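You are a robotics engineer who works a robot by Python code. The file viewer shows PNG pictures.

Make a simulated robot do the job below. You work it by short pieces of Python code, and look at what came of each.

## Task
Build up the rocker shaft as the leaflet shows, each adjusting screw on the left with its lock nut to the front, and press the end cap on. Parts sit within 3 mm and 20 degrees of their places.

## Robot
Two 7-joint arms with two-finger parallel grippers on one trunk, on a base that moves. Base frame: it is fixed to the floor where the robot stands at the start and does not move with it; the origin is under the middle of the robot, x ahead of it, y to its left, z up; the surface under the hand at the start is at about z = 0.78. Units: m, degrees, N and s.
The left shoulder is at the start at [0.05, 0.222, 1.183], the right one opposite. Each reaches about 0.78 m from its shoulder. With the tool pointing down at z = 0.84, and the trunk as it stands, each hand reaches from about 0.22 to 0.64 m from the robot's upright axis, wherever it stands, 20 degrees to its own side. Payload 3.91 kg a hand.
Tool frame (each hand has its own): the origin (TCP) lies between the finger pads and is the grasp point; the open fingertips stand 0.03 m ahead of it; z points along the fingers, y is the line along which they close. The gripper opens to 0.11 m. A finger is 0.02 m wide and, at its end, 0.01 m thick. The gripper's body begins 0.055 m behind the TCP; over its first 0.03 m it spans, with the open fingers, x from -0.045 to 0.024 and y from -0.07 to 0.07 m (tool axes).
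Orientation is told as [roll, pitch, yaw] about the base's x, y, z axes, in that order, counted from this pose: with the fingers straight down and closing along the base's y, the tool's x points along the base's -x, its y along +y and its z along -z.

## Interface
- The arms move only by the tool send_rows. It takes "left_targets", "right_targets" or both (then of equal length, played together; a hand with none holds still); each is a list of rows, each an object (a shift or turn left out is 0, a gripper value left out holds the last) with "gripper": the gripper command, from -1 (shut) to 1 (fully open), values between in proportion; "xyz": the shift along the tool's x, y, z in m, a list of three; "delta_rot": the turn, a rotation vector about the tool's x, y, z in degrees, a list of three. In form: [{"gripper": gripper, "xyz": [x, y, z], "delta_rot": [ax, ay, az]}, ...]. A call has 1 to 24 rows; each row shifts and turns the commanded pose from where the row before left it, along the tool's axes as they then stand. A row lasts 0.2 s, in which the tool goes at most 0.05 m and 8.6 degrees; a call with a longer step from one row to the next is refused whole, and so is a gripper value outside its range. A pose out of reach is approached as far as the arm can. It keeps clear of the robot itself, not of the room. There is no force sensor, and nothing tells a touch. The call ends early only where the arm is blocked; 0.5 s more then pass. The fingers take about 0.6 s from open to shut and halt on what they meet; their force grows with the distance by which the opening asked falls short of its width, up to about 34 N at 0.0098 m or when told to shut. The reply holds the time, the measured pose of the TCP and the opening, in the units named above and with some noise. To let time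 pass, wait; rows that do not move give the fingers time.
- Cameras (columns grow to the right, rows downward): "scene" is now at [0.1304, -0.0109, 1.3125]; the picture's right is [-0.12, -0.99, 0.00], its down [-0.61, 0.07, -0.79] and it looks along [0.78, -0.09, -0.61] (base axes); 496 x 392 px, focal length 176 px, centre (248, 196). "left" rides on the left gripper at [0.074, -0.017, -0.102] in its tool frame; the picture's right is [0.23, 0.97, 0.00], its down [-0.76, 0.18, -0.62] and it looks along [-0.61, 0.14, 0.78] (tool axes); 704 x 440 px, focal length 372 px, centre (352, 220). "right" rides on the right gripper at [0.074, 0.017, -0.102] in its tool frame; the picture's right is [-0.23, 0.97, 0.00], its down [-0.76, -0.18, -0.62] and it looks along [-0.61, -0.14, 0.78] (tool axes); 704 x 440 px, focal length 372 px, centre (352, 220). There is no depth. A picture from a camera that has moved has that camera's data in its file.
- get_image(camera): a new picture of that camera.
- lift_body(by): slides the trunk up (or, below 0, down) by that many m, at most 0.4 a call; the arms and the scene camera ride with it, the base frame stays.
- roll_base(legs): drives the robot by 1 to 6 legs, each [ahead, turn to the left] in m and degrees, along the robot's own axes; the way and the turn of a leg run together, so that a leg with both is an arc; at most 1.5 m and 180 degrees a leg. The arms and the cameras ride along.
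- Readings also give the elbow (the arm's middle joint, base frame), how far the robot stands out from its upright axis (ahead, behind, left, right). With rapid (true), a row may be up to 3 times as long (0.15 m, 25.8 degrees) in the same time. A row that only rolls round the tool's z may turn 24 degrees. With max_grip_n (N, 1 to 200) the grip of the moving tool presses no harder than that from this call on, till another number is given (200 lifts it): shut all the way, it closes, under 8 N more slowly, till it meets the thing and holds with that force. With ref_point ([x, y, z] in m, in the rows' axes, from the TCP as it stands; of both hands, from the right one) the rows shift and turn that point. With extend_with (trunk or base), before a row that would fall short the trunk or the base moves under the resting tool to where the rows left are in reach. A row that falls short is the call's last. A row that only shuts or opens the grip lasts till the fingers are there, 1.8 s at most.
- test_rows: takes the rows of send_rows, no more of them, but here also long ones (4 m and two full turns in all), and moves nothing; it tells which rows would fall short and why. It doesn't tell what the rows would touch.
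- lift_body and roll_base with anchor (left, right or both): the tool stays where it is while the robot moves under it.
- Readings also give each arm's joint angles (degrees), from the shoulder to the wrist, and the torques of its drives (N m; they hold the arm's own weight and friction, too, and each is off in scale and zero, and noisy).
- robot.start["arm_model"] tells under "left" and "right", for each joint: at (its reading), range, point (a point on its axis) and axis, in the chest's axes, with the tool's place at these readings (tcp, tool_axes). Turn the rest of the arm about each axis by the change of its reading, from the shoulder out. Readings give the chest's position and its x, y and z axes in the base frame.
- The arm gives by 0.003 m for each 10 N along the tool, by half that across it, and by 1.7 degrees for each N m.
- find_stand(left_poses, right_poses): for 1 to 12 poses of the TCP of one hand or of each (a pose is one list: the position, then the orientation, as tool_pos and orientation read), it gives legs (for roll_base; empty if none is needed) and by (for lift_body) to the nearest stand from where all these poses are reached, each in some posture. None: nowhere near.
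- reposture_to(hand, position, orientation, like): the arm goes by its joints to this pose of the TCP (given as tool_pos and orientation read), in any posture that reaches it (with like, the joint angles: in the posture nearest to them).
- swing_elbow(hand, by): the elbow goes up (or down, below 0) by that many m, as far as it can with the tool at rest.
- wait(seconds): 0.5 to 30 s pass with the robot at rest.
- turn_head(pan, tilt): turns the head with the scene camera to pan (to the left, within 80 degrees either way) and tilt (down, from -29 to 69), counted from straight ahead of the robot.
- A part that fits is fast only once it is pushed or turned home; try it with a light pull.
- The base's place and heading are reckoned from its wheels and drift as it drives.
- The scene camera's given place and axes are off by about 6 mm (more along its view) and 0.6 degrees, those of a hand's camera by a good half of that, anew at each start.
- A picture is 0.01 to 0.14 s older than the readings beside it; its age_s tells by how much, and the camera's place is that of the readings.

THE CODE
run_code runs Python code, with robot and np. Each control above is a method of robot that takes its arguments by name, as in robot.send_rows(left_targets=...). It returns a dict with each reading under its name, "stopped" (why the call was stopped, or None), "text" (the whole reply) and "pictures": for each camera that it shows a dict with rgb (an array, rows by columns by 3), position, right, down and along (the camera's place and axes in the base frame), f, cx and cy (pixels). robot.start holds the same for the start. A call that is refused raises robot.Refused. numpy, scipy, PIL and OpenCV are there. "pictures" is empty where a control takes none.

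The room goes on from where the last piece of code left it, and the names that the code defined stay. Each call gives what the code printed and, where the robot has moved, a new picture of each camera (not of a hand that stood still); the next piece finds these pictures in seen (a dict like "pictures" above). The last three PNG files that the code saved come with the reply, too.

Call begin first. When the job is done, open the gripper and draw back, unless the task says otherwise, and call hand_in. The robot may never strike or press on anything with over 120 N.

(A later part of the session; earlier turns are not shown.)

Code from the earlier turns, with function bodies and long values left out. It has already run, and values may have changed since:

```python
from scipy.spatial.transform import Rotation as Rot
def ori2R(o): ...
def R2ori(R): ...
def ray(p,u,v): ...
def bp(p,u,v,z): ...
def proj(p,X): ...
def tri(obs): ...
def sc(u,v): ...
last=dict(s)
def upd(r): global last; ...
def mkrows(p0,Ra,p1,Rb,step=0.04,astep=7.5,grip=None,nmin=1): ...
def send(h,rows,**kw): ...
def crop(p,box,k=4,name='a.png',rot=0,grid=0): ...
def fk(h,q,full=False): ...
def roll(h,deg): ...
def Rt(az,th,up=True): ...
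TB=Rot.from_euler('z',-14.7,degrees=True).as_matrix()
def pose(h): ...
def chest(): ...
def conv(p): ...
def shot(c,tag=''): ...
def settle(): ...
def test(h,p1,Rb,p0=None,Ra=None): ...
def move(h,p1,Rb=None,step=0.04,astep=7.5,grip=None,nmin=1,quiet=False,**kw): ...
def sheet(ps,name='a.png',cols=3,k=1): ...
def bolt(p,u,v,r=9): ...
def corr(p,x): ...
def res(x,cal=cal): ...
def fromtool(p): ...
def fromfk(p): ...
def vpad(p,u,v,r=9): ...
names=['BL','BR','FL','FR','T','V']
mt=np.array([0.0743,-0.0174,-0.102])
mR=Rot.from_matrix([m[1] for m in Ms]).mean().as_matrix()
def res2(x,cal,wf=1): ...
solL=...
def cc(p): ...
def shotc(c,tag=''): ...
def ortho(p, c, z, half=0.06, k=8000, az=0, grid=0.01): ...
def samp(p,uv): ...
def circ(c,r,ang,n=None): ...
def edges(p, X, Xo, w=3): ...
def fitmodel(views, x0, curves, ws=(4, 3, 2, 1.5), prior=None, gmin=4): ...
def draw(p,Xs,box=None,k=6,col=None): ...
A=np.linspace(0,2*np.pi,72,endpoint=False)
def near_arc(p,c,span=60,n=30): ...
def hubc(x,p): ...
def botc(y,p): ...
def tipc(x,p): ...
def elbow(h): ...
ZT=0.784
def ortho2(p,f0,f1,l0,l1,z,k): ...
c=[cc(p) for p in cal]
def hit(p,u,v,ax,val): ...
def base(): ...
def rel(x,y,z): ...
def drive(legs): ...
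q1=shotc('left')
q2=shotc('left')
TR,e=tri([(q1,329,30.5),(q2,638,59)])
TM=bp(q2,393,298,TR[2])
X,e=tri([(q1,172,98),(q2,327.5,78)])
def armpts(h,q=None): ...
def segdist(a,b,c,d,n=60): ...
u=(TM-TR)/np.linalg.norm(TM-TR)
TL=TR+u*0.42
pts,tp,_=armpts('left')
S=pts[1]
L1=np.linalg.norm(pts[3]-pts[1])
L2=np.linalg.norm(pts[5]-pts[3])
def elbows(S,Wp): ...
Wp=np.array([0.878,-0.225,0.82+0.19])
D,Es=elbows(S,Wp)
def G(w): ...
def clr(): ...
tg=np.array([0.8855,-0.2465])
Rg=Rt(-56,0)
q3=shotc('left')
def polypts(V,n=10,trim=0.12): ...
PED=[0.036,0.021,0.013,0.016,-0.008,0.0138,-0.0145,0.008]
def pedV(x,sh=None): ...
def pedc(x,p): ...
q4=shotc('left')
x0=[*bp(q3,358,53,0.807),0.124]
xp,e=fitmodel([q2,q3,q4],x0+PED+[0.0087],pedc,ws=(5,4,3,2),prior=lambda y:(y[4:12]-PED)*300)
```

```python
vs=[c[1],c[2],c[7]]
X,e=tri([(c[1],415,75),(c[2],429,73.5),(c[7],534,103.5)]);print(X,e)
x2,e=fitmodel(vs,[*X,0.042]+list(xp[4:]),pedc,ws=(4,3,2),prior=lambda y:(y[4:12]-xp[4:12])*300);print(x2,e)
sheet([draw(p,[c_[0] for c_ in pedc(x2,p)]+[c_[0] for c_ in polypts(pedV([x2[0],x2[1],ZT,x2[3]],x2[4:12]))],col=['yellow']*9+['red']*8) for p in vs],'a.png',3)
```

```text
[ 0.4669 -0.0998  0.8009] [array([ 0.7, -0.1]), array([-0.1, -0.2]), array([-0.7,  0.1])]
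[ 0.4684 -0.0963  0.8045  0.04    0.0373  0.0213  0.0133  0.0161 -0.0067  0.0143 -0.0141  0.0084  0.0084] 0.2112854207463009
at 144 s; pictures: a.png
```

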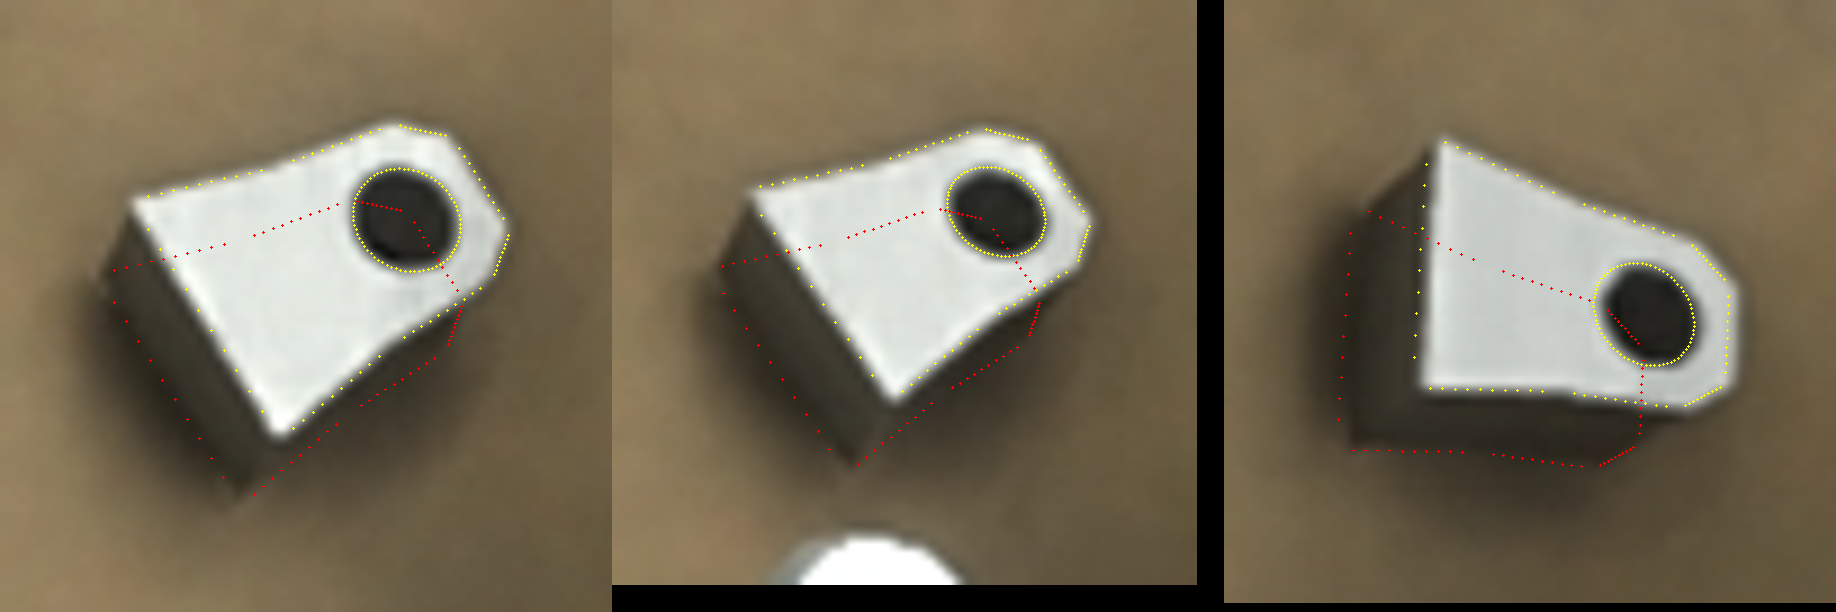

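```python
a=np.radians(123.8);tg=xp[:2]+0.010*np.array([np.cos(a),np.sin(a)]);Rg=Rt(123.8-180,0)
t=test('left',[*tg,0.819],Rg);print(t)
move('left',[*tg,0.85],Rg,step=0.015);print(elbow('left'),clr())
if clr()[0]>0.08 and 'every' in t:
    move('left',[*tg,0.820],Rg,step=0.01);print(elbow('left'),clr())
settle();q5=shotc('left')
draw(q5,[c_[0] for c_ in pedc(xp,q5)],(200,60,520,260),4).save('a.png')
```

```text
every row is in reach
left at [ 0.8899 -0.2557  0.8496] err mm [-1.1 -0.4 -0.4] deg [-0.25  0.19 -0.1 ] open 0.0751 q [66.4, 80.4, -118.3, 41.7, -48.6, 55.4, -24.7]
[ 0.6737 -0.1378  1.1937] (np.float64(0.084), np.float64(0.159))
left at [ 0.8922 -0.2552  0.8212] err mm [1.1 0.2 1.2] deg [0.19 0.25 0.  ] open 0.0751 q [56.6, 74.0, -117.0, 32.5, -38.5, 54.5, -30.2]
[ 0.671  -0.1608  1.1677] (np.float64(0.06), np.float64(0.138))
at 147 s; pictures: scene, left, a.png
```

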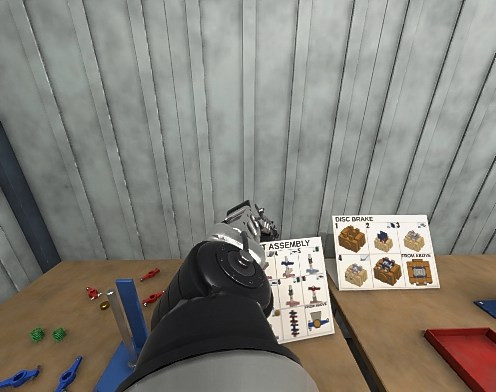

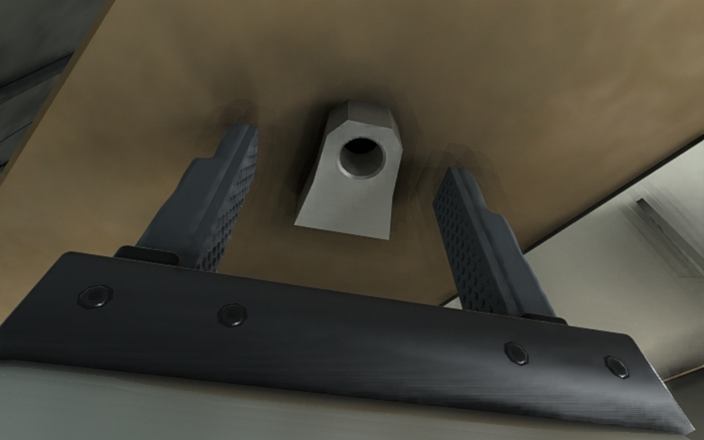

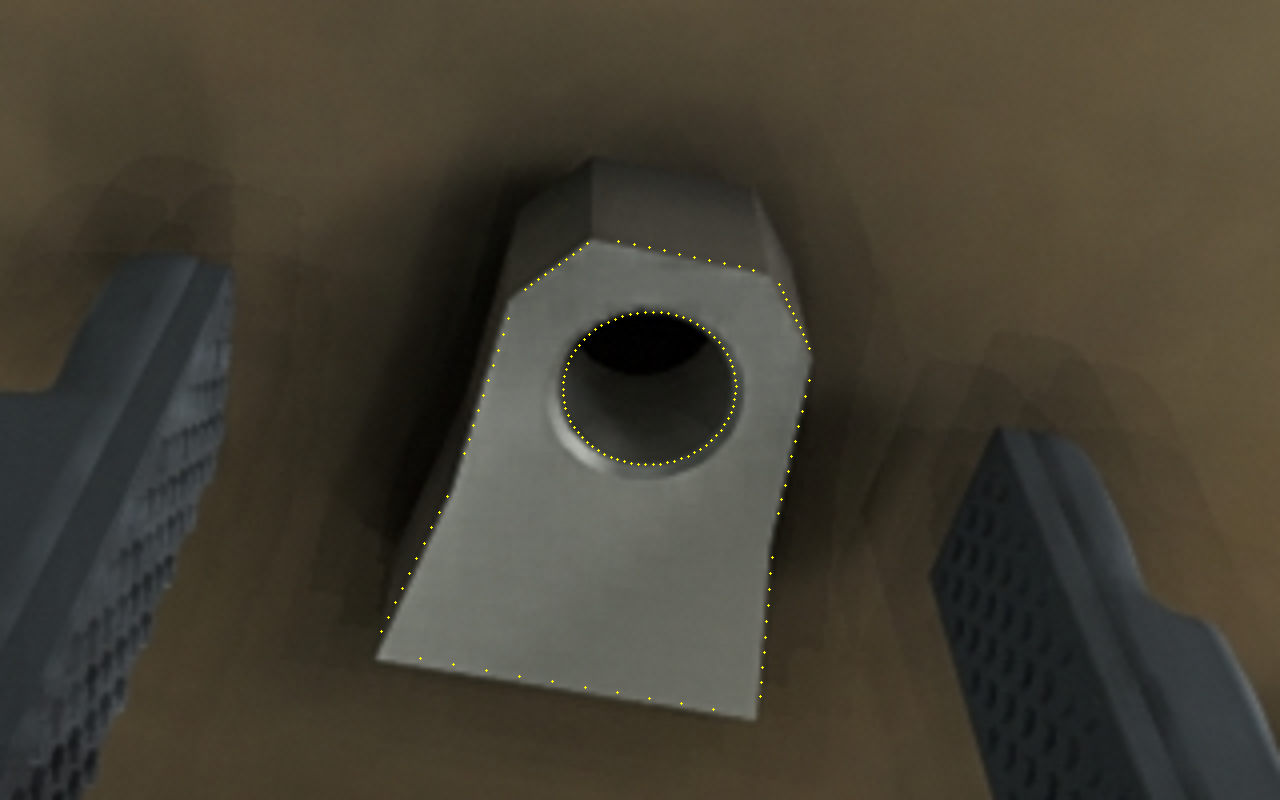

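```python
def nudge(h,d,n=1,rot=None,**kw):
    # shift by d (bench axes), optional rotation vector in degrees (bench axes), from the commanded pose
    p0,Ra=pose(h);Rb=Ra if rot is None else Rot.from_rotvec(np.radians(rot)).as_matrix()@Ra
    return send(h,mkrows(p0,Ra,p0+np.array(d,float),Rb,0.04,7.5,None,n),**kw)
nudge('left',[0,0,-0.002])
send('left',[{'gripper':G(0.045)}])
send('left',[{'gripper':-1}],max_grip_n=25);settle();print(last['left_opening'],pose('left')[0],clr())
nudge('left',[0,0,0.03],4);settle();print(last['left_opening'],pose('left')[0],clr())
```

```text
0.0337 [ 0.8916 -0.2548  0.82  ] (np.float64(0.059), np.float64(0.138))
0.0337 [ 0.8918 -0.2553  0.8477] (np.float64(0.082), np.float64(0.157))
at 151 s; pictures: scene, left
```

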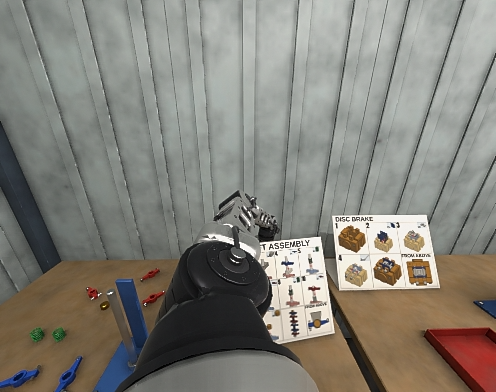

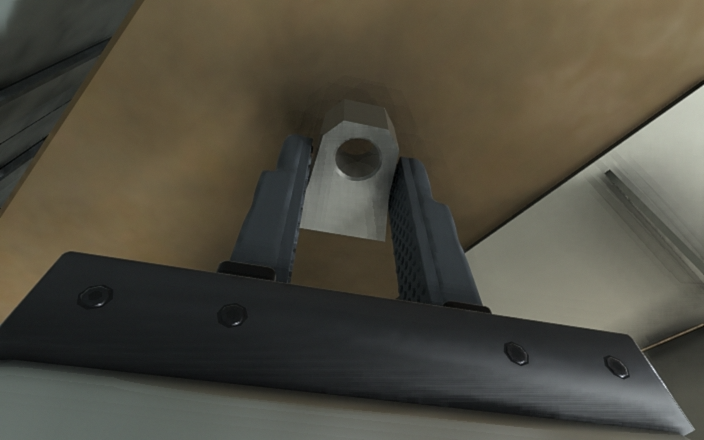

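```python
move('left',[0.885,-0.252,0.98],Rg,step=0.03);print(clr())
move('left',[0.87,-0.25,1.16],Rg,step=0.03);print(clr(),elbow('left'))
print(test('left',[0.60,-0.40,1.16],Rt(-110,0)))
move('left',[0.60,-0.40,1.16],Rt(-110,0),step=0.03);print(elbow('left'),last['left_opening'])
drive([[-0.40,0]])
upd(robot.turn_head(pan=45,tilt=55))
```

```text
left at [ 0.886  -0.2548  0.981 ] err mm [ 1.  -2.8  1. ] deg [ 0.11  0.19 -0.1 ] open 0.0337 q [85.1, 96.5, -98.9, 60.0, -82.5, 78.7, -10.7]
(np.float64(0.161), np.float64(0.188))
left at [ 0.8699 -0.248   1.159 ] err mm [-0.1  2.  -1. ] deg [ 0.11  0.19 -0.1 ] open 0.0337 q [93.6, 95.4, -64.9, 62.3, -104.5, 115.0, -9.7]
(np.float64(0.194), np.float64(0.194)) [ 0.6743 -0.0711  1.2327]
every row is in reach
left at [ 0.6004 -0.3995  1.1618] err mm [0.4 0.5 1.8] deg [-0.23 -0.34  0.  ] open 0.0337 q [90.0, 81.4, -66.8, 108.3, -82.7, 111.9, 1.2]
[ 0.6791 -0.1386  1.2399] 0.0337
stopped: None base [  0.1015   0.3037 -82.4   ]
at 161 s; pictures: scene, right, left
```

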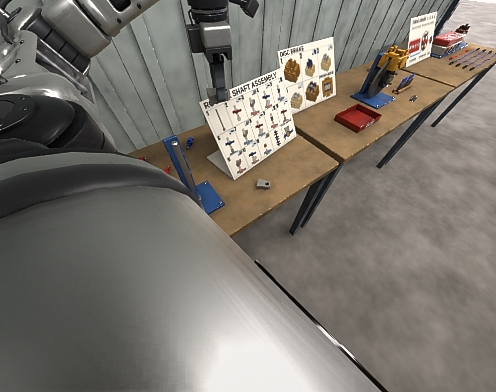

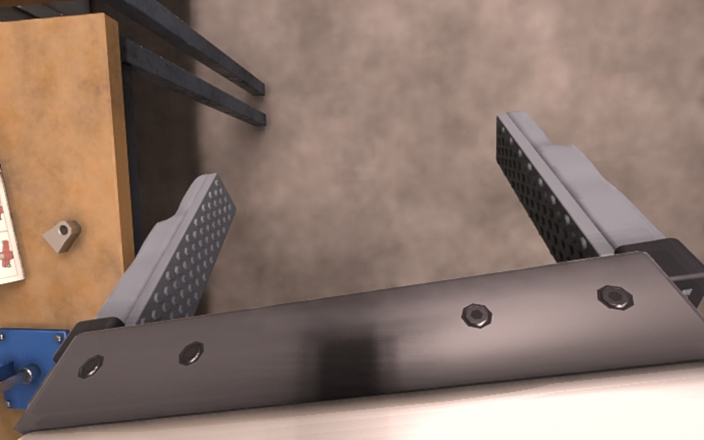

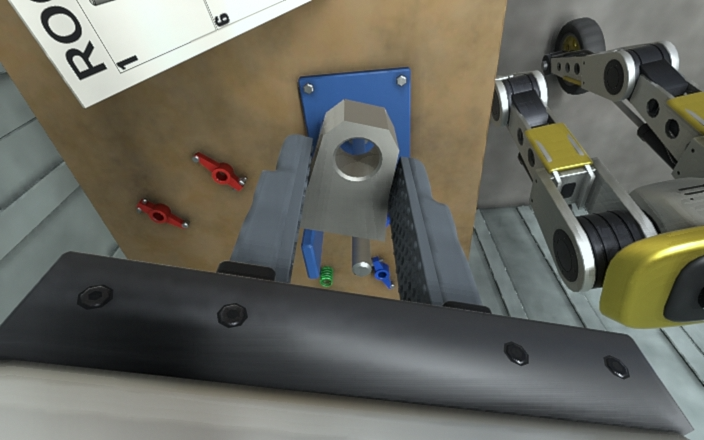

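```python
OFF=np.zeros(3)
REF={n:solL.x[9:].reshape(-1,3)[i].copy() for i,n in enumerate(names)}
REF['BL']=np.array([0.6174,0.2173,0.799]);REF['BR']=np.array([0.6174,0.0915,0.799]);REF['FL']=np.array([0.5021,0.2173,0.799]);REF['FR']=np.array([0.5021,0.0915,0.799])
def tob(p): return TB.T@np.array(p,float)+OFF
def pose(h): return tob(last[h+'_tool_pos']),TB.T@ori2R(last[h+'_orientation'])
def chest(): return tob(last['chest position']),TB.T@np.array(last['chest axes']).T
def elbow(h): return tob(last[h+'_elbow'])
def base():
    x,y,h=last['robot x, y, heading'];p=tob([x,y,0]);return np.array([p[0],p[1],h-np.degrees(np.arctan2(TB[1,0],TB[0,0]))])
def conv(p):
    p=dict(p);p['position']=tob(p['position'])
    for k in('right','down','along'): p[k]=TB.T@np.array(p[k])
    return p
def reloc(lst,apply=True):
    # lst: (picture, bolt name, u, v)
    global TB,OFF
    M=np.array([bp(p,*bolt(p,u,v),0.799) for p,n,u,v in lst]);Rf=np.array([REF[n] for p,n,u,v in lst])
    m=M.mean(0);r=Rf.mean(0);a,b=M-m,Rf-r
    ang=np.arctan2((a[:,0]*b[:,1]-a[:,1]*b[:,0]).sum(),(a*b).sum());Q=Rot.from_euler('z',ang).as_matrix()
    t=r-Q@m;print('shift',r-m,'turn',np.degrees(ang),'res mm',np.round(((M@Q.T+t)-Rf)[:,:2].ravel()*1000,1))
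    if apply: OFF=Q@OFF+t;TB=TB@Q.T
settle();p=shotc('left')
reloc([(p,'BR',309,88),(p,'FR',402,80)]);print(base(),pose('left')[0])
TL=np.array([0.718,0.017,1.045]);TR=np.array([0.772,-0.40,1.045])
OBST={'shaft':([0.56,0.155,0.8],[0.56,0.155,1.06]),'plateL':([0.604,0.175,0.8],[0.604,0.175,1.065]),'plateR':([0.604,0.135,0.8],[0.604,0.135,1.065]),
'leaftop':(TL,TR),'leafleft':(TL,[0.568,-0.012,0.784])}
def clear(h='left',q=None):
    pts,tp,_=armpts(h,q);out=[]
    for nm,(a,b) in (('upper',(pts[1],pts[3])),('fore',(pts[3],pts[5]))):
        d={k:segdist(a,b,np.array(v[0]),np.array(v[1]),30) for k,v in OBST.items()};k=min(d,key=d.get);out.append((round(float(d[k]),3),nm,k))
    return min(out)
def gmove(h,p1,Rb=None,seg=0.06,aseg=22,minc=0.075,**kw):
    p0,Ra=pose(h);Rb=Ra if Rb is None else Rb;p1=np.array(p1,float)
    rv=Rot.from_matrix(Ra.T@Rb).as_rotvec()
    n=max(1,int(np.ceil(np.linalg.norm(p1-p0)/seg)),int(np.ceil(np.degrees(np.linalg.norm(rv))/aseg)));mc=(9,)
    for i in range(1,n+1):
        pi=p0+(p1-p0)*i/n
        r=move(h,pi,Ra@Rot.from_rotvec(rv*i/n).as_matrix(),quiet=(i<n),**kw)
        cl=clear(h);mc=min(mc,cl)
        if r['stopped'] or np.linalg.norm(pose(h)[0]-pi)>0.008: print('SHORT at',pose(h)[0],r['text'].split('\n')[-1],last[h+'_joint angles']);return False
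        if cl[0]<minc and i<n: print('NEAR',cl,pose(h)[0],elbow(h));return False
    print('   min clearance',mc,'elbow',elbow(h));return True
Rg=Rt(160,0)
print(test('left',[0.45,0.02,1.10],Rg),test('left',[0.45,0.02,0.83],Rg),clear())
```

```text
shift [0.0004 0.0119 0.    ] turn 1.3355920168953175 res mm [ 0.1  0.  -0.1  0. ]
[  0.0962   0.3045 -80.6644] [0.5545 0.015  1.1614]
every row is in reach every row is in reach (0.2, 'fore', 'plateL')
at 162 s; pictures: scene
```

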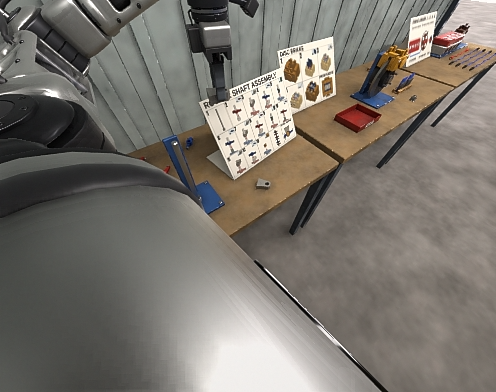

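```python
ok=gmove('left',[0.45,0.02,1.08],Rg)
if ok: ok=gmove('left',[0.45,0.02,0.85],Rg)
settle();p=shotc('left')
```

```text
left at [0.4501 0.0197 1.0797] err mm [ 0.1 -0.3 -0.3] deg [-0.2  -0.25  0.24] open 0.0337 q [76.5, 76.4, -68.3, 126.9, -87.6, 98.8, -68.7]
   min clearance (0.17, 'fore', 'plateL') elbow [0.6208 0.2479 1.2239]
left at [0.4493 0.0186 0.8509] err mm [-0.7 -1.4  0.9] deg [0.03 0.09 0.24] open 0.0337 q [52.9, 68.9, -85.6, 113.9, -115.5, 68.3, -69.5]
   min clearance (0.053, 'fore', 'shaft') elbow [0.6095 0.2317 1.1569]
at 172 s; pictures: scene, left
```

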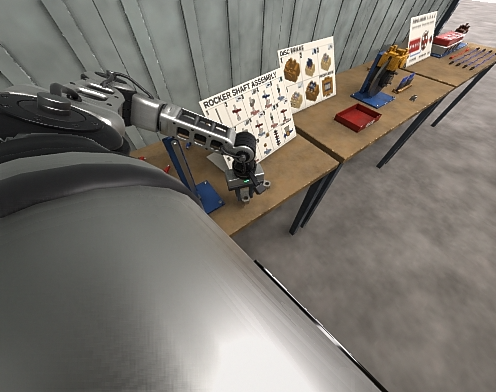

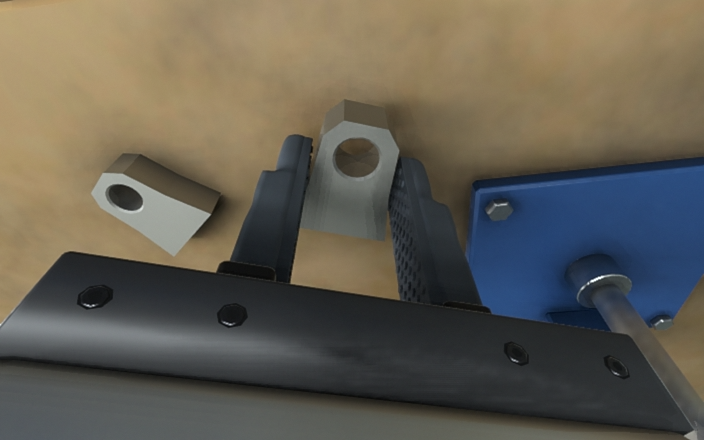

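```python
r=upd(robot.swing_elbow(hand='left',by=0.12));print(r['stopped'],elbow('left'),clear(),last['left_joint angles'],pose('left')[0])
if clear()[0]>0.09:
    move('left',[0.45,0.02,0.83],Rg,step=0.01);print(elbow('left'),clear())
settle();p=shotc('left')
```

```text
None [0.5967 0.1644 1.2454] (0.112, 'fore', 'shaft') [98.2, 58.4, -143.0, 113.1, -106.9, 46.4, -59.6] [0.4504 0.0183 0.8522]
left at [0.4492 0.0204 0.8313] err mm [-0.8  0.4  1.3] deg [0.07 0.19 0.14] open 0.0337 q [89.9, 58.9, -136.8, 110.4, -110.3, 46.7, -59.4]
[0.5967 0.1663 1.2222] (0.095, 'fore', 'shaft')
at 175 s; pictures: scene, left
```

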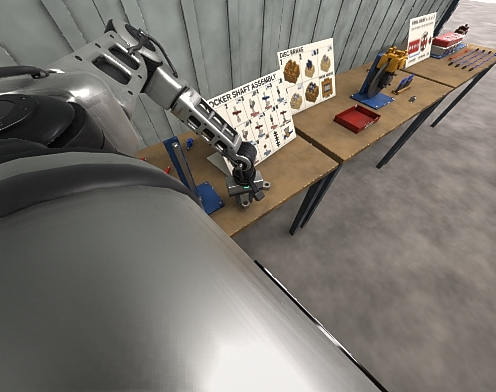

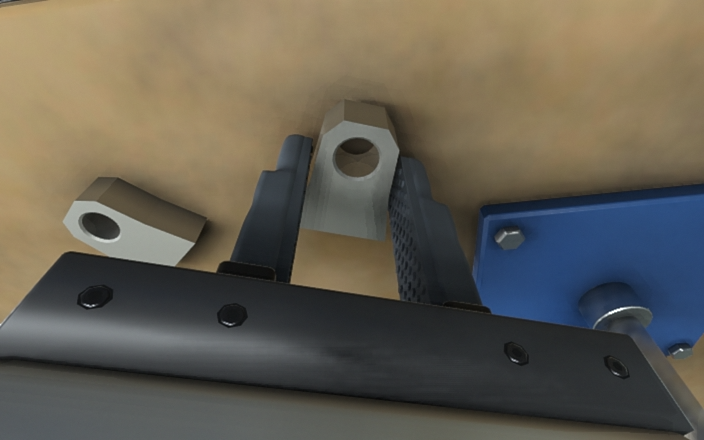

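```python
def jac(h):
    c_,C=chest();p_,R_,pts,axs=fk(h,last[h+'_joint angles'],True)
    return np.array([np.r_[C@np.cross(a,p_-pt),C@a] for a,pt in zip(axs,pts)]).T
def tau(h): return np.array(last[h+'_joint torques'])
def force(h,t0):
    # force of the surroundings on the tool, from the change of the drive torques
    J=jac(h)[:3];return -np.linalg.lstsq(J.T,tau(h)-t0,rcond=None)[0]
nudge('left',[0,0,-0.003]);t0=tau('left')
for i in range(6):
    nudge('left',[0,0,-0.002]);F=force('left',t0);print(pose('left')[0],np.round(F,1),tau('left'),clear()[0])
    if F[2]>4: break
```

```text
[0.4493 0.0208 0.826 ] [-1.  -2.2 -3.4] [ 8.61  1.25  3.2   1.43  0.06 -0.09 -0.04] 0.087
[0.4504 0.0197 0.8234] [-0.  -0.2  1. ] [ 7.84  0.63  3.55  1.03  0.09 -0.11 -0.01] 0.087
[0.449  0.0195 0.8205] [-0.8 -0.9 -0.7] [ 7.95  1.21  3.71  0.98  0.2  -0.16 -0.1 ] 0.081
[0.4481 0.0208 0.8189] [-0.9 -1.1  0. ] [ 7.67  1.22  3.5   0.93  0.2  -0.13 -0.09] 0.078
[0.4481 0.0207 0.8186] [-1.4 -2.9 -0.7] [7.2  1.68 2.74 1.16 0.09 0.11 0.01] 0.078
[0.448  0.0206 0.8185] [-0.3  0.4  9. ] [ 5.42  0.81  2.49  0.25 -0.02 -0.43 -0.04] 0.078
at 180 s; pictures: scene, left
```

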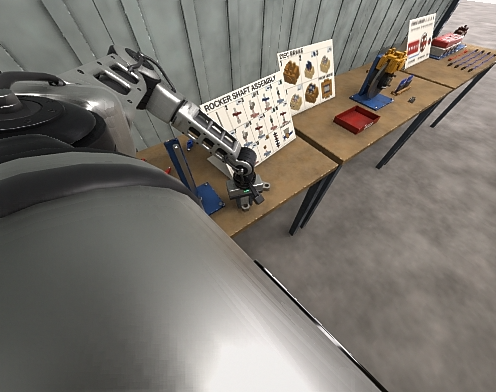

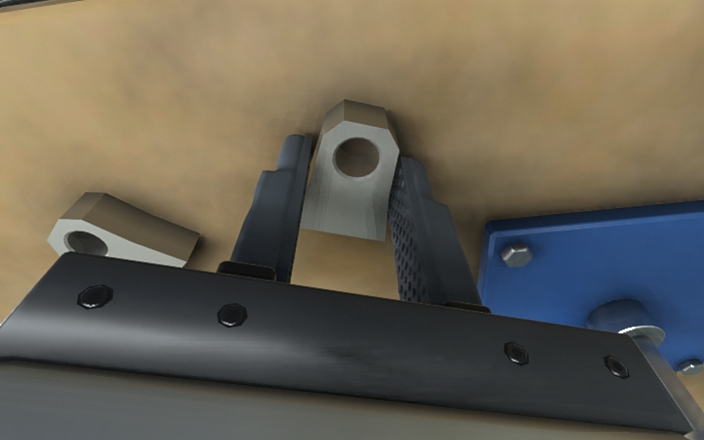

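```python
nudge('left',[0,0,0.002])
send('left',[{'gripper':G(0.06)}])
nudge('left',[0,0,0.05],3);print(clear())
ok=gmove('left',[0.46,0.0,1.15]);settle();p=shotc('left')
print(last['left_joint angles'])
```

```text
(0.092, 'fore', 'shaft')
left at [ 0.4598 -0.0014  1.1491] err mm [-0.2 -1.4 -0.9] deg [-0.19  0.07  0.  ] open 0.0596 q [114.0, 72.5, -95.4, 117.8, -75.4, 101.6, -72.4]
   min clearance (0.119, 'fore', 'shaft') elbow [0.6144 0.2328 1.276 ]
[117.0, 72.3, -98.7, 117.7, -74.8, 100.8, -72.7]
at 188 s; pictures: scene, left
```

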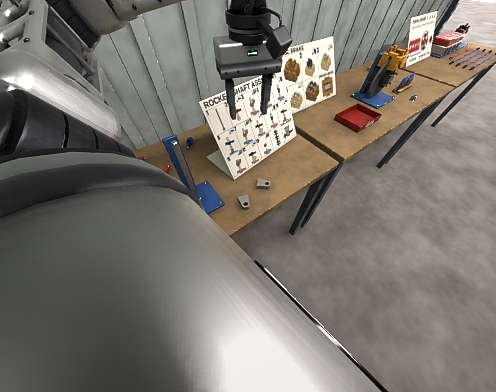

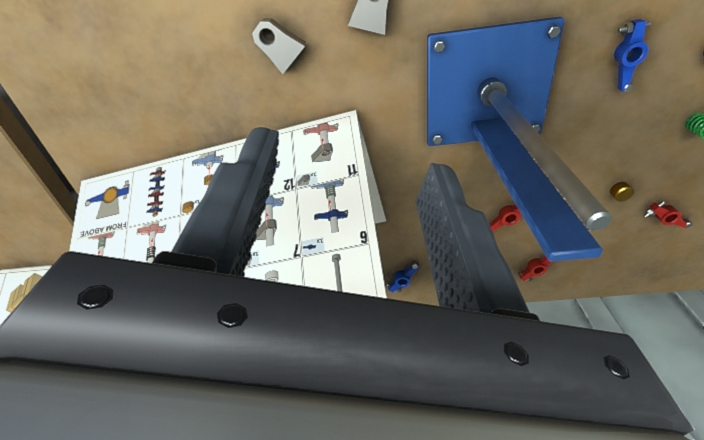

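```python
reloc([(p,'FR',439,46),(p,'FL',554,32),(p,'BR',438,139)]);print(base())
gmove('left',[0.58,0.0,1.17],Rt(-110,5))
drive([[0.175,0]])
print(pose('left')[0])
gmove('left',[0.72,0.05,1.17],Rt(-50,20));settle();p=shotc('left')
```

```text
shift [0.0006 0.0006 0.    ] turn -0.08687151993665997 res mm [-0.3  0.   0.  -0.1  0.3  0. ]
[  0.0971   0.3058 -80.7513]
left at [ 0.5815 -0.      1.1712] err mm [ 1.5 -0.   1.2] deg [-0.07 -0.19 -0.13] open 0.0596 q [115.9, 82.4, -93.9, 101.9, -81.2, 105.5, -8.1]
   min clearance (0.218, 'fore', 'plateL') elbow [0.6235 0.2819 1.256 ]
stopped: None base [  0.1241   0.1323 -80.7513]
[ 0.6082 -0.1726  1.1704]
left at [0.7217 0.0501 1.1693] err mm [ 1.7  0.1 -0.7] deg [-0.35 -0.05 -0.22] open 0.0596 q [98.0, 130.3, -69.2, 115.9, -88.3, 96.8, 15.4]
   min clearance (0.15, 'upper', 'plateL') elbow [0.5617 0.3291 1.2198]
at 200 s; pictures: scene, right, left
```

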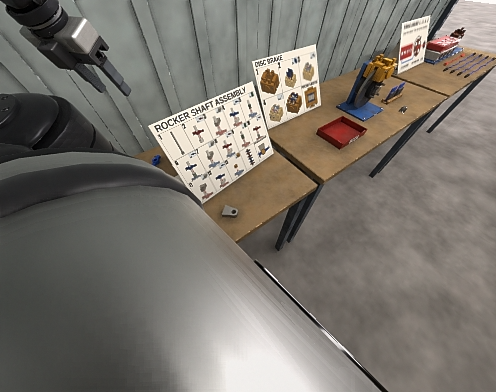

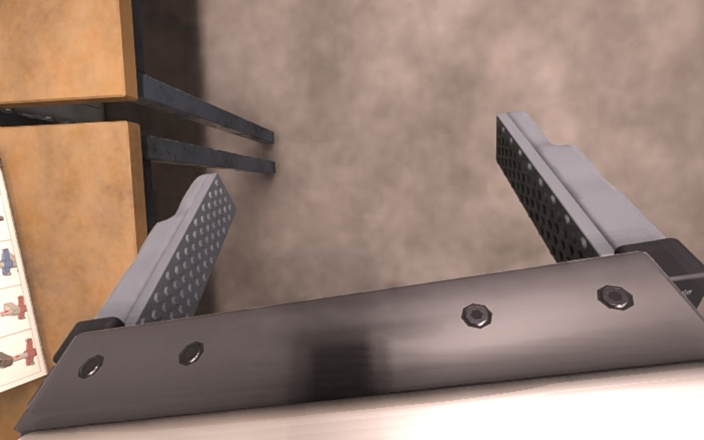

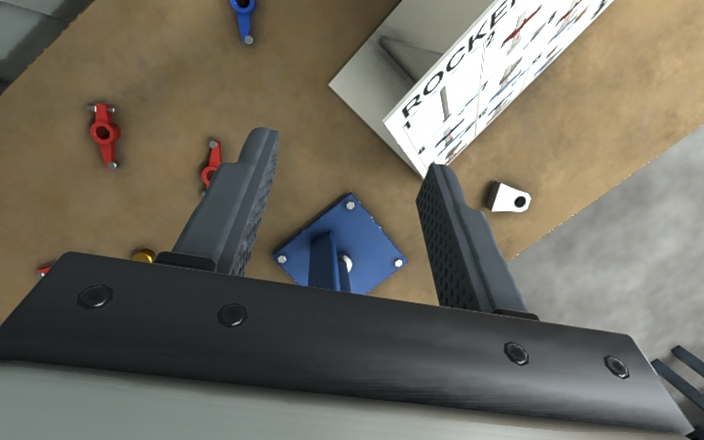

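```python
reloc([(p,'BR',350,205),(p,'FR',398,263),(p,'BL',282,258)]);print(base())
RH,RB=0.0134,0.0085
def rock_parts(x):
    a=np.radians(x[3]*1000);e1=np.array([np.cos(a),np.sin(a),0]);e2=np.array([-np.sin(a),np.cos(a),0]);c0=np.array(x[:3]);ez=np.array([0,0,1.])
    return c0,e1,e2,ez
def rockc(x,p):
    c0,e1,e2,ez=rock_parts(x);v=c0+0.0406*e1+0.0045*e2-0.0035*ez
    out=[(circ(c0,RH,A),circ(c0,0.02,A)),(circ(c0,RB,A),circ(c0,0.02,A)),(circ(v,0.0046,A[::2]),circ(v,0.02,A[::2]))]
    return out
def fitrock(views,c0,az,z=0.8015,ws=(6,4,3,2),zs=0.001):
    return fitmodel(views,[c0[0],c0[1],z,az/1000],rockc,ws=ws,prior=lambda y:np.array([(y[2]-z)/zs*3]))
def rock_from(p,hub,pad,z=0.8015):
    h=bp(p,*hub,z);v=bp(p,*pad,z-0.0035);return h,np.degrees(np.arctan2(*(v-h)[1::-1]))-6.3
Rg=Rt(-36,20)
gmove('left',[0.85,0.065,1.12],Rg)
r=upd(robot.swing_elbow(hand='left',by=0.1));print(elbow('left'))
gmove('left',[0.87,0.05,0.93],Rg,minc=0.085);settle();p=shotc('left');print(proj(p,[0.891,0.034,0.8015]))
```

```text
shift [-0.0011 -0.0038  0.    ] turn -0.0376569149639373 res mm [ 0.2 -0.3 -0.2 -0.   0.   0.3]
[  0.1282   0.1319 -80.7889]
left at [0.8525 0.0656 1.1196] err mm [ 2.5  0.6 -0.4] deg [-0.19  0.38  0.07] open 0.0596 q [92.6, 121.1, -77.8, 86.4, -95.3, 84.8, 9.8]
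   min clearance (0.191, 'upper', 'shaft') elbow [0.5921 0.2876 1.2284]
[0.5762 0.2838 1.3258]
left at [0.8707 0.0504 0.9322] err mm [0.7 0.4 2.2] deg [-0.54 -0.1   0.07] open 0.0596 q [58.5, 110.0, -100.0, 77.8, -70.0, 34.2, 6.3]
   min clearance (0.139, 'fore', 'leaftop') elbow [0.6237 0.2315 1.2731]
[344.2057 117.7308]
at 207 s; pictures: scene, left
```

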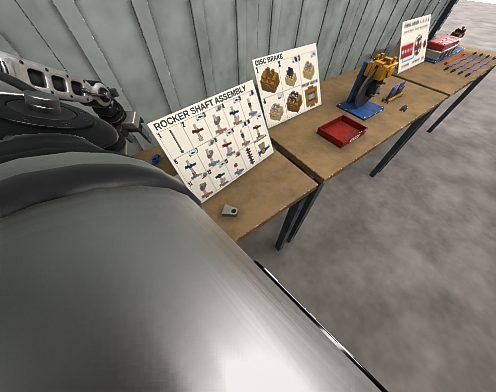

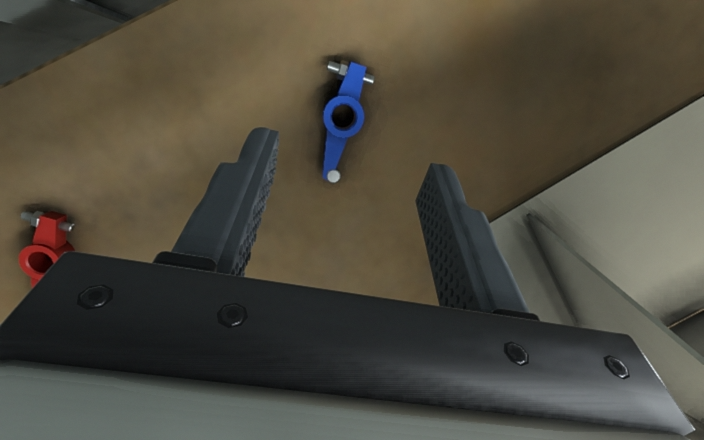

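```python
def tcp_for(c0,az,th,s_,clr_=0.003,zb=None):
    R=Rt(az,th);a=np.radians(az);zb=ZT if zb is None else zb
    tip=np.array([c0[0]+s_*np.cos(a),c0[1]+s_*np.sin(a),zb+clr_+0.01*np.sin(np.radians(th))])
    return tip-0.03*R[:,2],R
h,az=rock_from(p,(343,117),(333,176));xr,e=fitrock([p],h,az);print(xr,e)
azg=xr[3]*1000-180;tp,Rg=tcp_for(xr,azg,20,0.002);print(azg,tp,test('left',tp,Rg))
ok=gmove('left',tp+[0,0,0.04],Rg,seg=0.04,minc=0.08);settle();p2=shotc('left')
xr2,e=fitrock([p,p2],xr,xr[3]*1000,zs=0.01);print(xr2,e)
draw(p2,[c_[0] for c_ in rockc(xr2,p2)]).save('a.png')
```

```text
[0.8913 0.034  0.8015 0.1399] 0.3144693016836039
-40.12519929831194 [0.885  0.0394 0.8186] every row is in reach
left at [0.8876 0.0422 0.861 ] err mm [2.6 2.8 2.4] deg [0.06 0.08 0.04] open 0.0596 q [64.0, 96.9, -117.9, 62.4, -48.0, 26.9, -14.4]
   min clearance (0.121, 'fore', 'leaftop') elbow [0.6469 0.1819 1.2309]
[0.8914 0.034  0.7999 0.1393] 0.28951433142412086
at 209 s; pictures: scene, left, a.png
```

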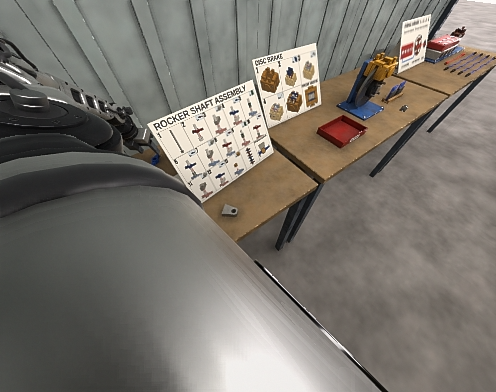

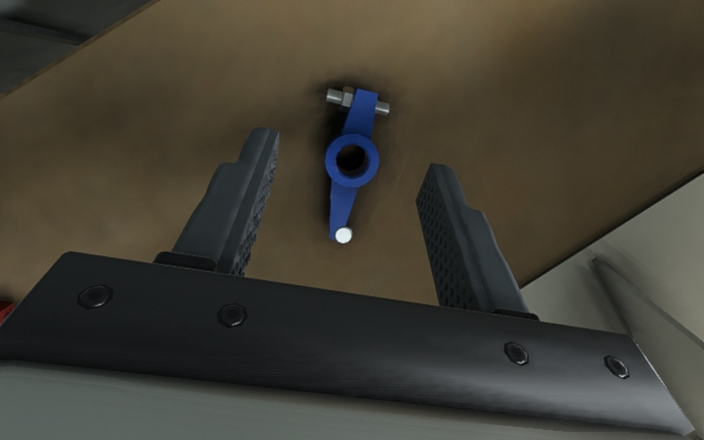

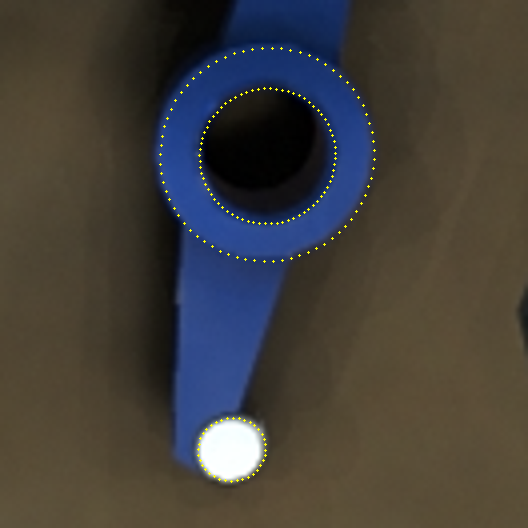

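```python
def pic_tool(h):
    p=conv(robot.get_image(camera=h)['pictures'][h]);Rc=np.array([p['right'],p['down'],p['along']]).T
    R=Rc@MR[h].T;return p['position']-R@MT[h],R
MT={'left':mt};MR={'left':mR}
def fine(h,p1,Rb=None,step=0.015,**kw):
    # move from the mean of the two pose sources
    pa_,Ra_=pose(h);pb_,Rb_=pic_tool(h)
    p0=0.3*pa_+0.7*pb_;Ra=Rot.from_matrix([Ra_,Rb_]).mean([0.3,0.7]).as_matrix();Rb=Ra if Rb is None else Rb
    r=send(h,mkrows(p0,Ra,np.array(p1,float),Rb,step,7.5),**kw)
    pb_,Rb_=pic_tool(h);print('fine: pic err',np.round((pb_-p1)*1000,1),'reading err',np.round((pose(h)[0]-p1)*1000,1),'deg',np.round(np.degrees(Rot.from_matrix(Rb_@Rb.T).as_rotvec()),2));return r
fine('left',tp,Rg);print(clear())
send('left',[{'gripper':G(0.036)}])
send('left',[{'gripper':-1}],max_grip_n=20);settle();print(last['left_opening']);zpick=pose('left')[0][2]-tp[2]
nudge('left',[0,0,0.03],3);settle();print(last['left_opening'],pose('left')[0],clear())
```

```text
fine: pic err [-2.6 -0.8 -1.9] reading err [-2.1  0.1 -2.1] deg [-0.08 -0.35  0.16]
(0.102, 'fore', 'leaftop')
0.0265
0.0265 [0.8822 0.0386 0.8478] (0.114, 'fore', 'leaftop')
at 214 s; pictures: scene, left
```

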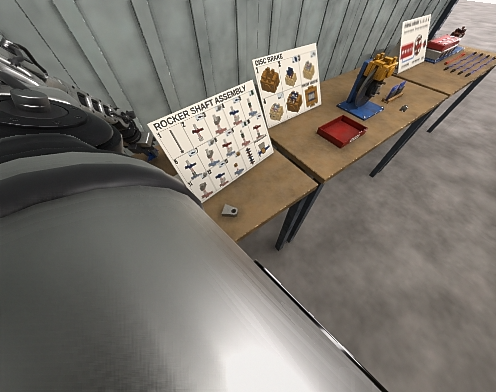

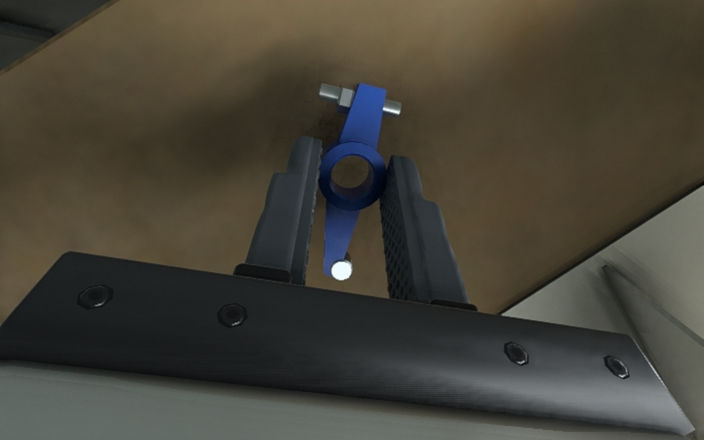

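```python
zgrip=tp[2]-0.002
ok=gmove('left',[0.85,0.07,1.16],Rg,seg=0.1)
if ok: ok=gmove('left',[0.62,-0.08,1.17],Rt(-130,5),seg=0.1)
Rp=Rt(105,20)
print(test('left',[0.47,-0.21,1.10],Rt(170,10)))
if ok: ok=gmove('left',[0.49,-0.21,1.12],Rt(170,10),seg=0.1)
print(test('left',[0.47,-0.22,0.9],Rp))
settle()
```

```text
left at [0.849  0.0701 1.1584] err mm [-1.   0.1 -1.6] deg [-0.27 -0.03  0.27] open 0.0265 q [50.1, 130.7, -65.1, 84.8, -64.3, 65.1, -0.4]
   min clearance (0.141, 'fore', 'leaftop') elbow [0.5647 0.2802 1.3516]
left at [ 0.6207 -0.0797  1.1703] err mm [0.7 0.3 0.3] deg [-0.22  0.05 -0.08] open 0.0265 q [42.9, 114.5, -31.7, 113.3, -64.9, 91.0, -39.7]
   min clearance (0.232, 'upper', 'shaft') elbow [0.6121 0.2209 1.3248]
every row is in reach
left at [ 0.4896 -0.2081  1.1204] err mm [-0.4  1.9  0.4] deg [ 0.1  -0.02  0.09] open 0.0265 q [60.4, 61.7, -36.6, 107.7, -85.3, 115.7, -66.1]
   min clearance (0.135, 'upper', 'plateR') elbow [0.6272 0.0144 1.1691]
every row is in reach
at 226 s; pictures: scene, left
```

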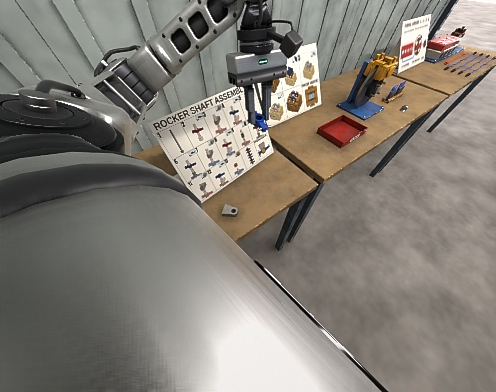

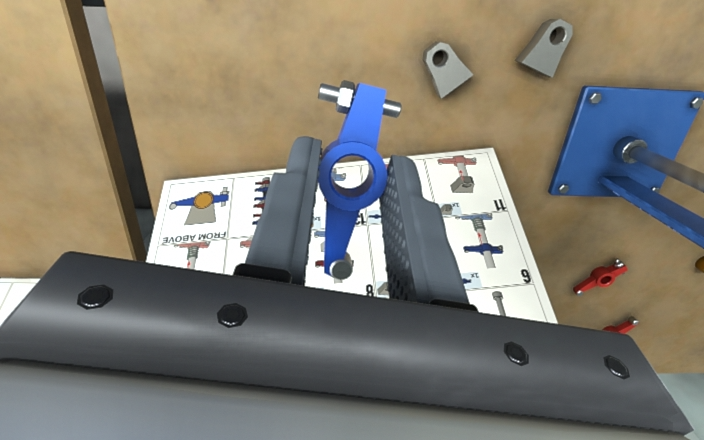

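```python
def gmove(h,p1,Rb=None,seg=0.05,aseg=22,minc=0.075,up=0.115,**kw):
    p0,Ra=pose(h);Rb=Ra if Rb is None else Rb;p1=np.array(p1,float)
    rv=Rot.from_matrix(Ra.T@Rb).as_rotvec()
    n=max(1,int(np.ceil(np.linalg.norm(p1-p0)/seg)),int(np.ceil(np.degrees(np.linalg.norm(rv))/aseg)));mc=(9,)
    for i in range(1,n+1):
        pi=p0+(p1-p0)*i/n
        r=move(h,pi,Ra@Rot.from_rotvec(rv*i/n).as_matrix(),quiet=(i<n),**kw)
        cl=clear(h);mc=min(mc,cl)
        if r['stopped'] or np.linalg.norm(pose(h)[0]-pi)>0.009: print('SHORT at',pose(h)[0],r['text'].split('\n')[-1],last[h+'_joint angles']);return False
        if cl[0]<up and up>0:
            upd(robot.swing_elbow(hand=h,by=0.06));cl=clear(h)
        if cl[0]<minc and i<n: print('NEAR',cl,pose(h)[0],elbow(h));return False
    print('   min clearance',mc,'elbow',elbow(h));return True
def touchdown(h,zexp,maxd=0.016,thr=5,st=0.002):
    nudge(h,[0,0,-st]);t0=tau(h);z0=pic_tool(h)[0][2];cmd=0
    while cmd<maxd:
        nudge(h,[0,0,-st]);cmd+=st;F=force(h,t0);z=pic_tool(h)[0][2];lag=cmd-(z0-z)
        print('  z %.4f lag %.1f'%(z,lag*1000),np.round(F,1))
        if (F[2]>thr and lag>0.0012) or lag>0.0042: return True
    return False
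r=upd(robot.swing_elbow(hand='left',by=0.12));print(elbow('left'))
ok=gmove('left',[0.47,-0.22,0.98],Rt(140,12))
if ok: ok=gmove('left',[0.47,-0.22,0.87],Rp)
if ok: ok=gmove('left',[0.47,-0.22,zgrip+0.008],Rp)
if ok: print(touchdown('left',zgrip),zgrip)
```

```text
[0.6357 0.0478 1.2856]
left at [ 0.4686 -0.2185  0.9785] err mm [-1.4  1.5 -1.5] deg [-0.13 -0.15  0.11] open 0.0265 q [104.4, 61.0, -120.4, 104.4, -75.4, 73.2, -101.5]
   min clearance (0.217, 'upper', 'plateR') elbow [ 0.6252 -0.0028  1.2597]
left at [ 0.4688 -0.2201  0.8712] err mm [-1.2 -0.1  1.2] deg [ 0.24 -0.13  0.14] open 0.0265 q [86.8, 47.5, -120.4, 86.1, -75.3, 72.4, -141.1]
   min clearance (0.208, 'fore', 'leaftop') elbow [ 0.5939 -0.0653  1.2079]
left at [ 0.4711 -0.2208  0.8234] err mm [ 1.1 -0.8 -1.2] deg [-0.14  0.16 -0.32] open 0.0265 q [79.2, 43.8, -120.2, 78.8, -76.3, 67.0, -144.5]
   min clearance (0.201, 'fore', 'leaftop') elbow [ 0.5776 -0.0733  1.1798]
  z 0.8216 lag 1.4 [-0.1 -0.1 -0.3]
  z 0.8184 lag 0.2 [-0.3  0.2  0.8]
  z 0.8175 lag 1.4 [-0.2  0.  -0.2]
  z 0.8171 lag 2.9 [0.5 0.6 4.2]
  z 0.8156 lag 3.4 [0.8 2.1 8.8]
True 0.816610980056834
at 237 s; pictures: scene, left
```

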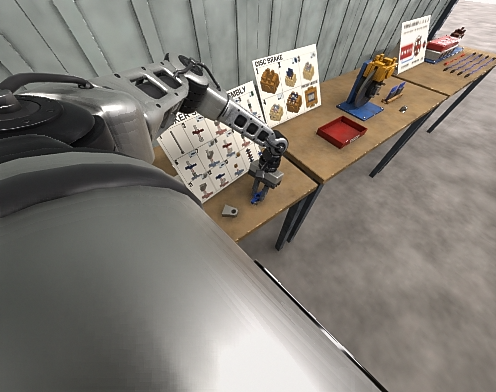

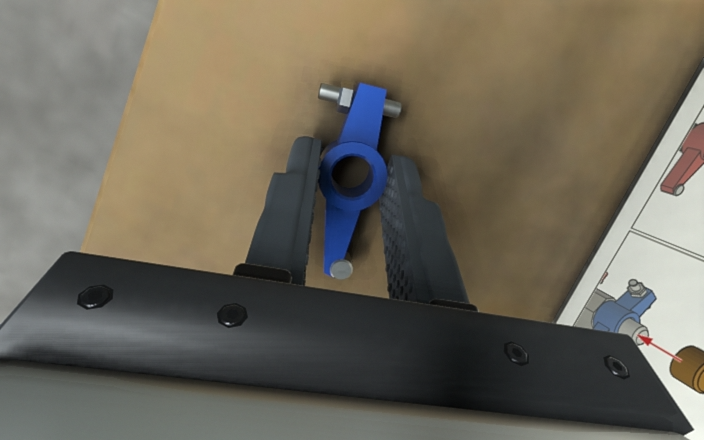

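```python
nudge('left',[0,0,0.002])
send('left',[{'gripper':G(0.06)}])
nudge('left',[0,0,0.05],3)
ok=gmove('left',[0.48,-0.21,1.0],Rt(150,10),seg=0.1)
ok=gmove('left',[0.56,-0.12,1.17],Rt(-130,10),seg=0.1)
drive([[-0.18,0]])
ok=gmove('left',[0.70,0.20,1.17],Rt(-60,25),seg=0.1);settle();p=shotc('left')
print({n:proj(p,REF[n]) for n in('BL','BR','FL','FR')},proj(p,[0.887,0.272,0.8]))
```

```text
left at [ 0.4811 -0.2093  1.0001] err mm [1.1 0.7 0.1] deg [-0.29 -0.3   0.13] open 0.0604 q [109.7, 65.9, -121.3, 108.5, -76.6, 74.9, -91.6]
   min clearance (0.21, 'fore', 'leaftop') elbow [0.6347 0.0248 1.2584]
left at [ 0.5604 -0.119   1.1682] err mm [ 0.4  1.  -1.8] deg [-0.28 -0.02 -0.25] open 0.0604 q [129.4, 93.5, -101.4, 118.7, -74.2, 105.9, -19.9]
   min clearance (0.164, 'upper', 'plateR') elbow [0.6494 0.1578 1.2282]
stopped: None base [  0.0974   0.3016 -80.7889]
left at [0.6992 0.2008 1.1693] err mm [-0.8  0.8 -0.7] deg [-0.    0.21 -0.17] open 0.0604 q [105.3, 126.4, -71.3, 112.7, -89.1, 97.4, 5.6]
   min clearance (0.219, 'fore', 'plateL') elbow [0.5458 0.4861 1.1846]
{'BL': array([362.9974, 199.1783]), 'BR': array([426.2494, 127.9438]), 'FL': array([422.3266, 250.4616]), 'FR': array([484.1055, 184.4719])} [168.5766  90.9417]
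at 253 s; pictures: scene, right, left
```

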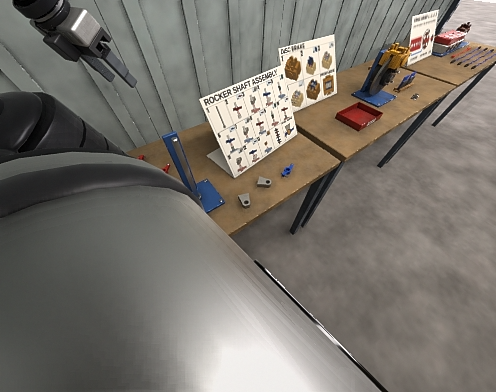

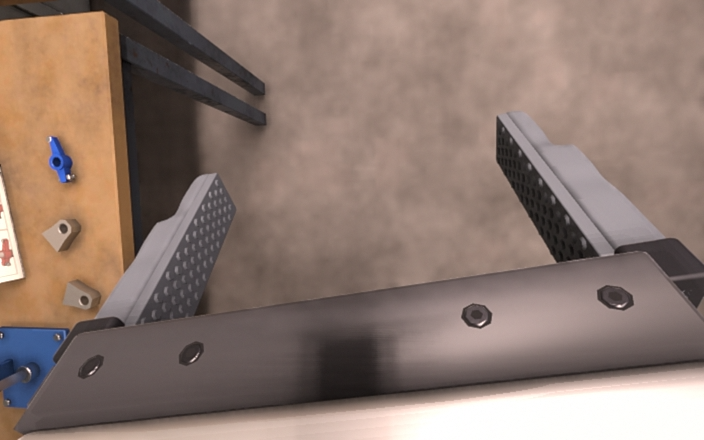

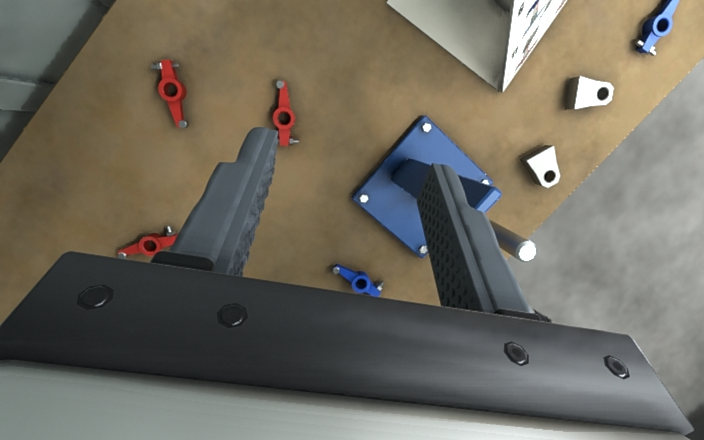

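```python
reloc([(p,'BL',364,198),(p,'BR',427,127)]);p=shotc('left')
h,az=rock_from(p,(171,90),(184,124));xr,e=fitrock([p],h,az,ws=(3,2,2));print(xr,e)
azg=xr[3]*1000-180;tp,Rg=tcp_for(xr,azg,25,0.003,0.004);print(azg,tp,test('left',tp,Rg))
ok=gmove('left',[0.85,0.30,1.05],Rg,seg=0.1)
ok=gmove('left',tp+[0,0,0.05],Rg,seg=0.06);settle();p2=shotc('left')
xr2,e=fitrock([p2],xr,xr[3]*1000,z=0.801);print(xr2,e)
draw(p2,[c_[0] for c_ in rockc(xr2,p2)]).save('a.png')
```

```text
shift [0.0006 0.0013 0.    ] turn -0.11958344929858608 res mm [ 0.  -0.2  0.   0.2]
[0.8867 0.27   0.8015 0.1377] 0.14651666915739597
-42.255411165197614 [0.8795 0.2765 0.8194] every row is in reach
left at [0.8498 0.3012 1.0509] err mm [-0.2  1.2  0.9] deg [-0.   -0.    0.15] open 0.0604 q [108.0, 128.9, -91.8, 81.5, -98.9, 75.7, -9.7]
   min clearance (0.277, 'fore', 'plateL') elbow [0.5385 0.4957 1.1759]
left at [0.878  0.2757 0.8709] err mm [-1.6 -0.8  1.5] deg [-0.07 -0.07  0.15] open 0.0604 q [131.5, 122.9, -131.6, 58.2, -97.3, 51.1, -19.9]
   min clearance (0.225, 'fore', 'plateL') elbow [0.5629 0.4367 1.1209]
[0.8887 0.2705 0.801  0.1372] 0.3630129689023171
at 260 s; pictures: scene, left, a.png
```

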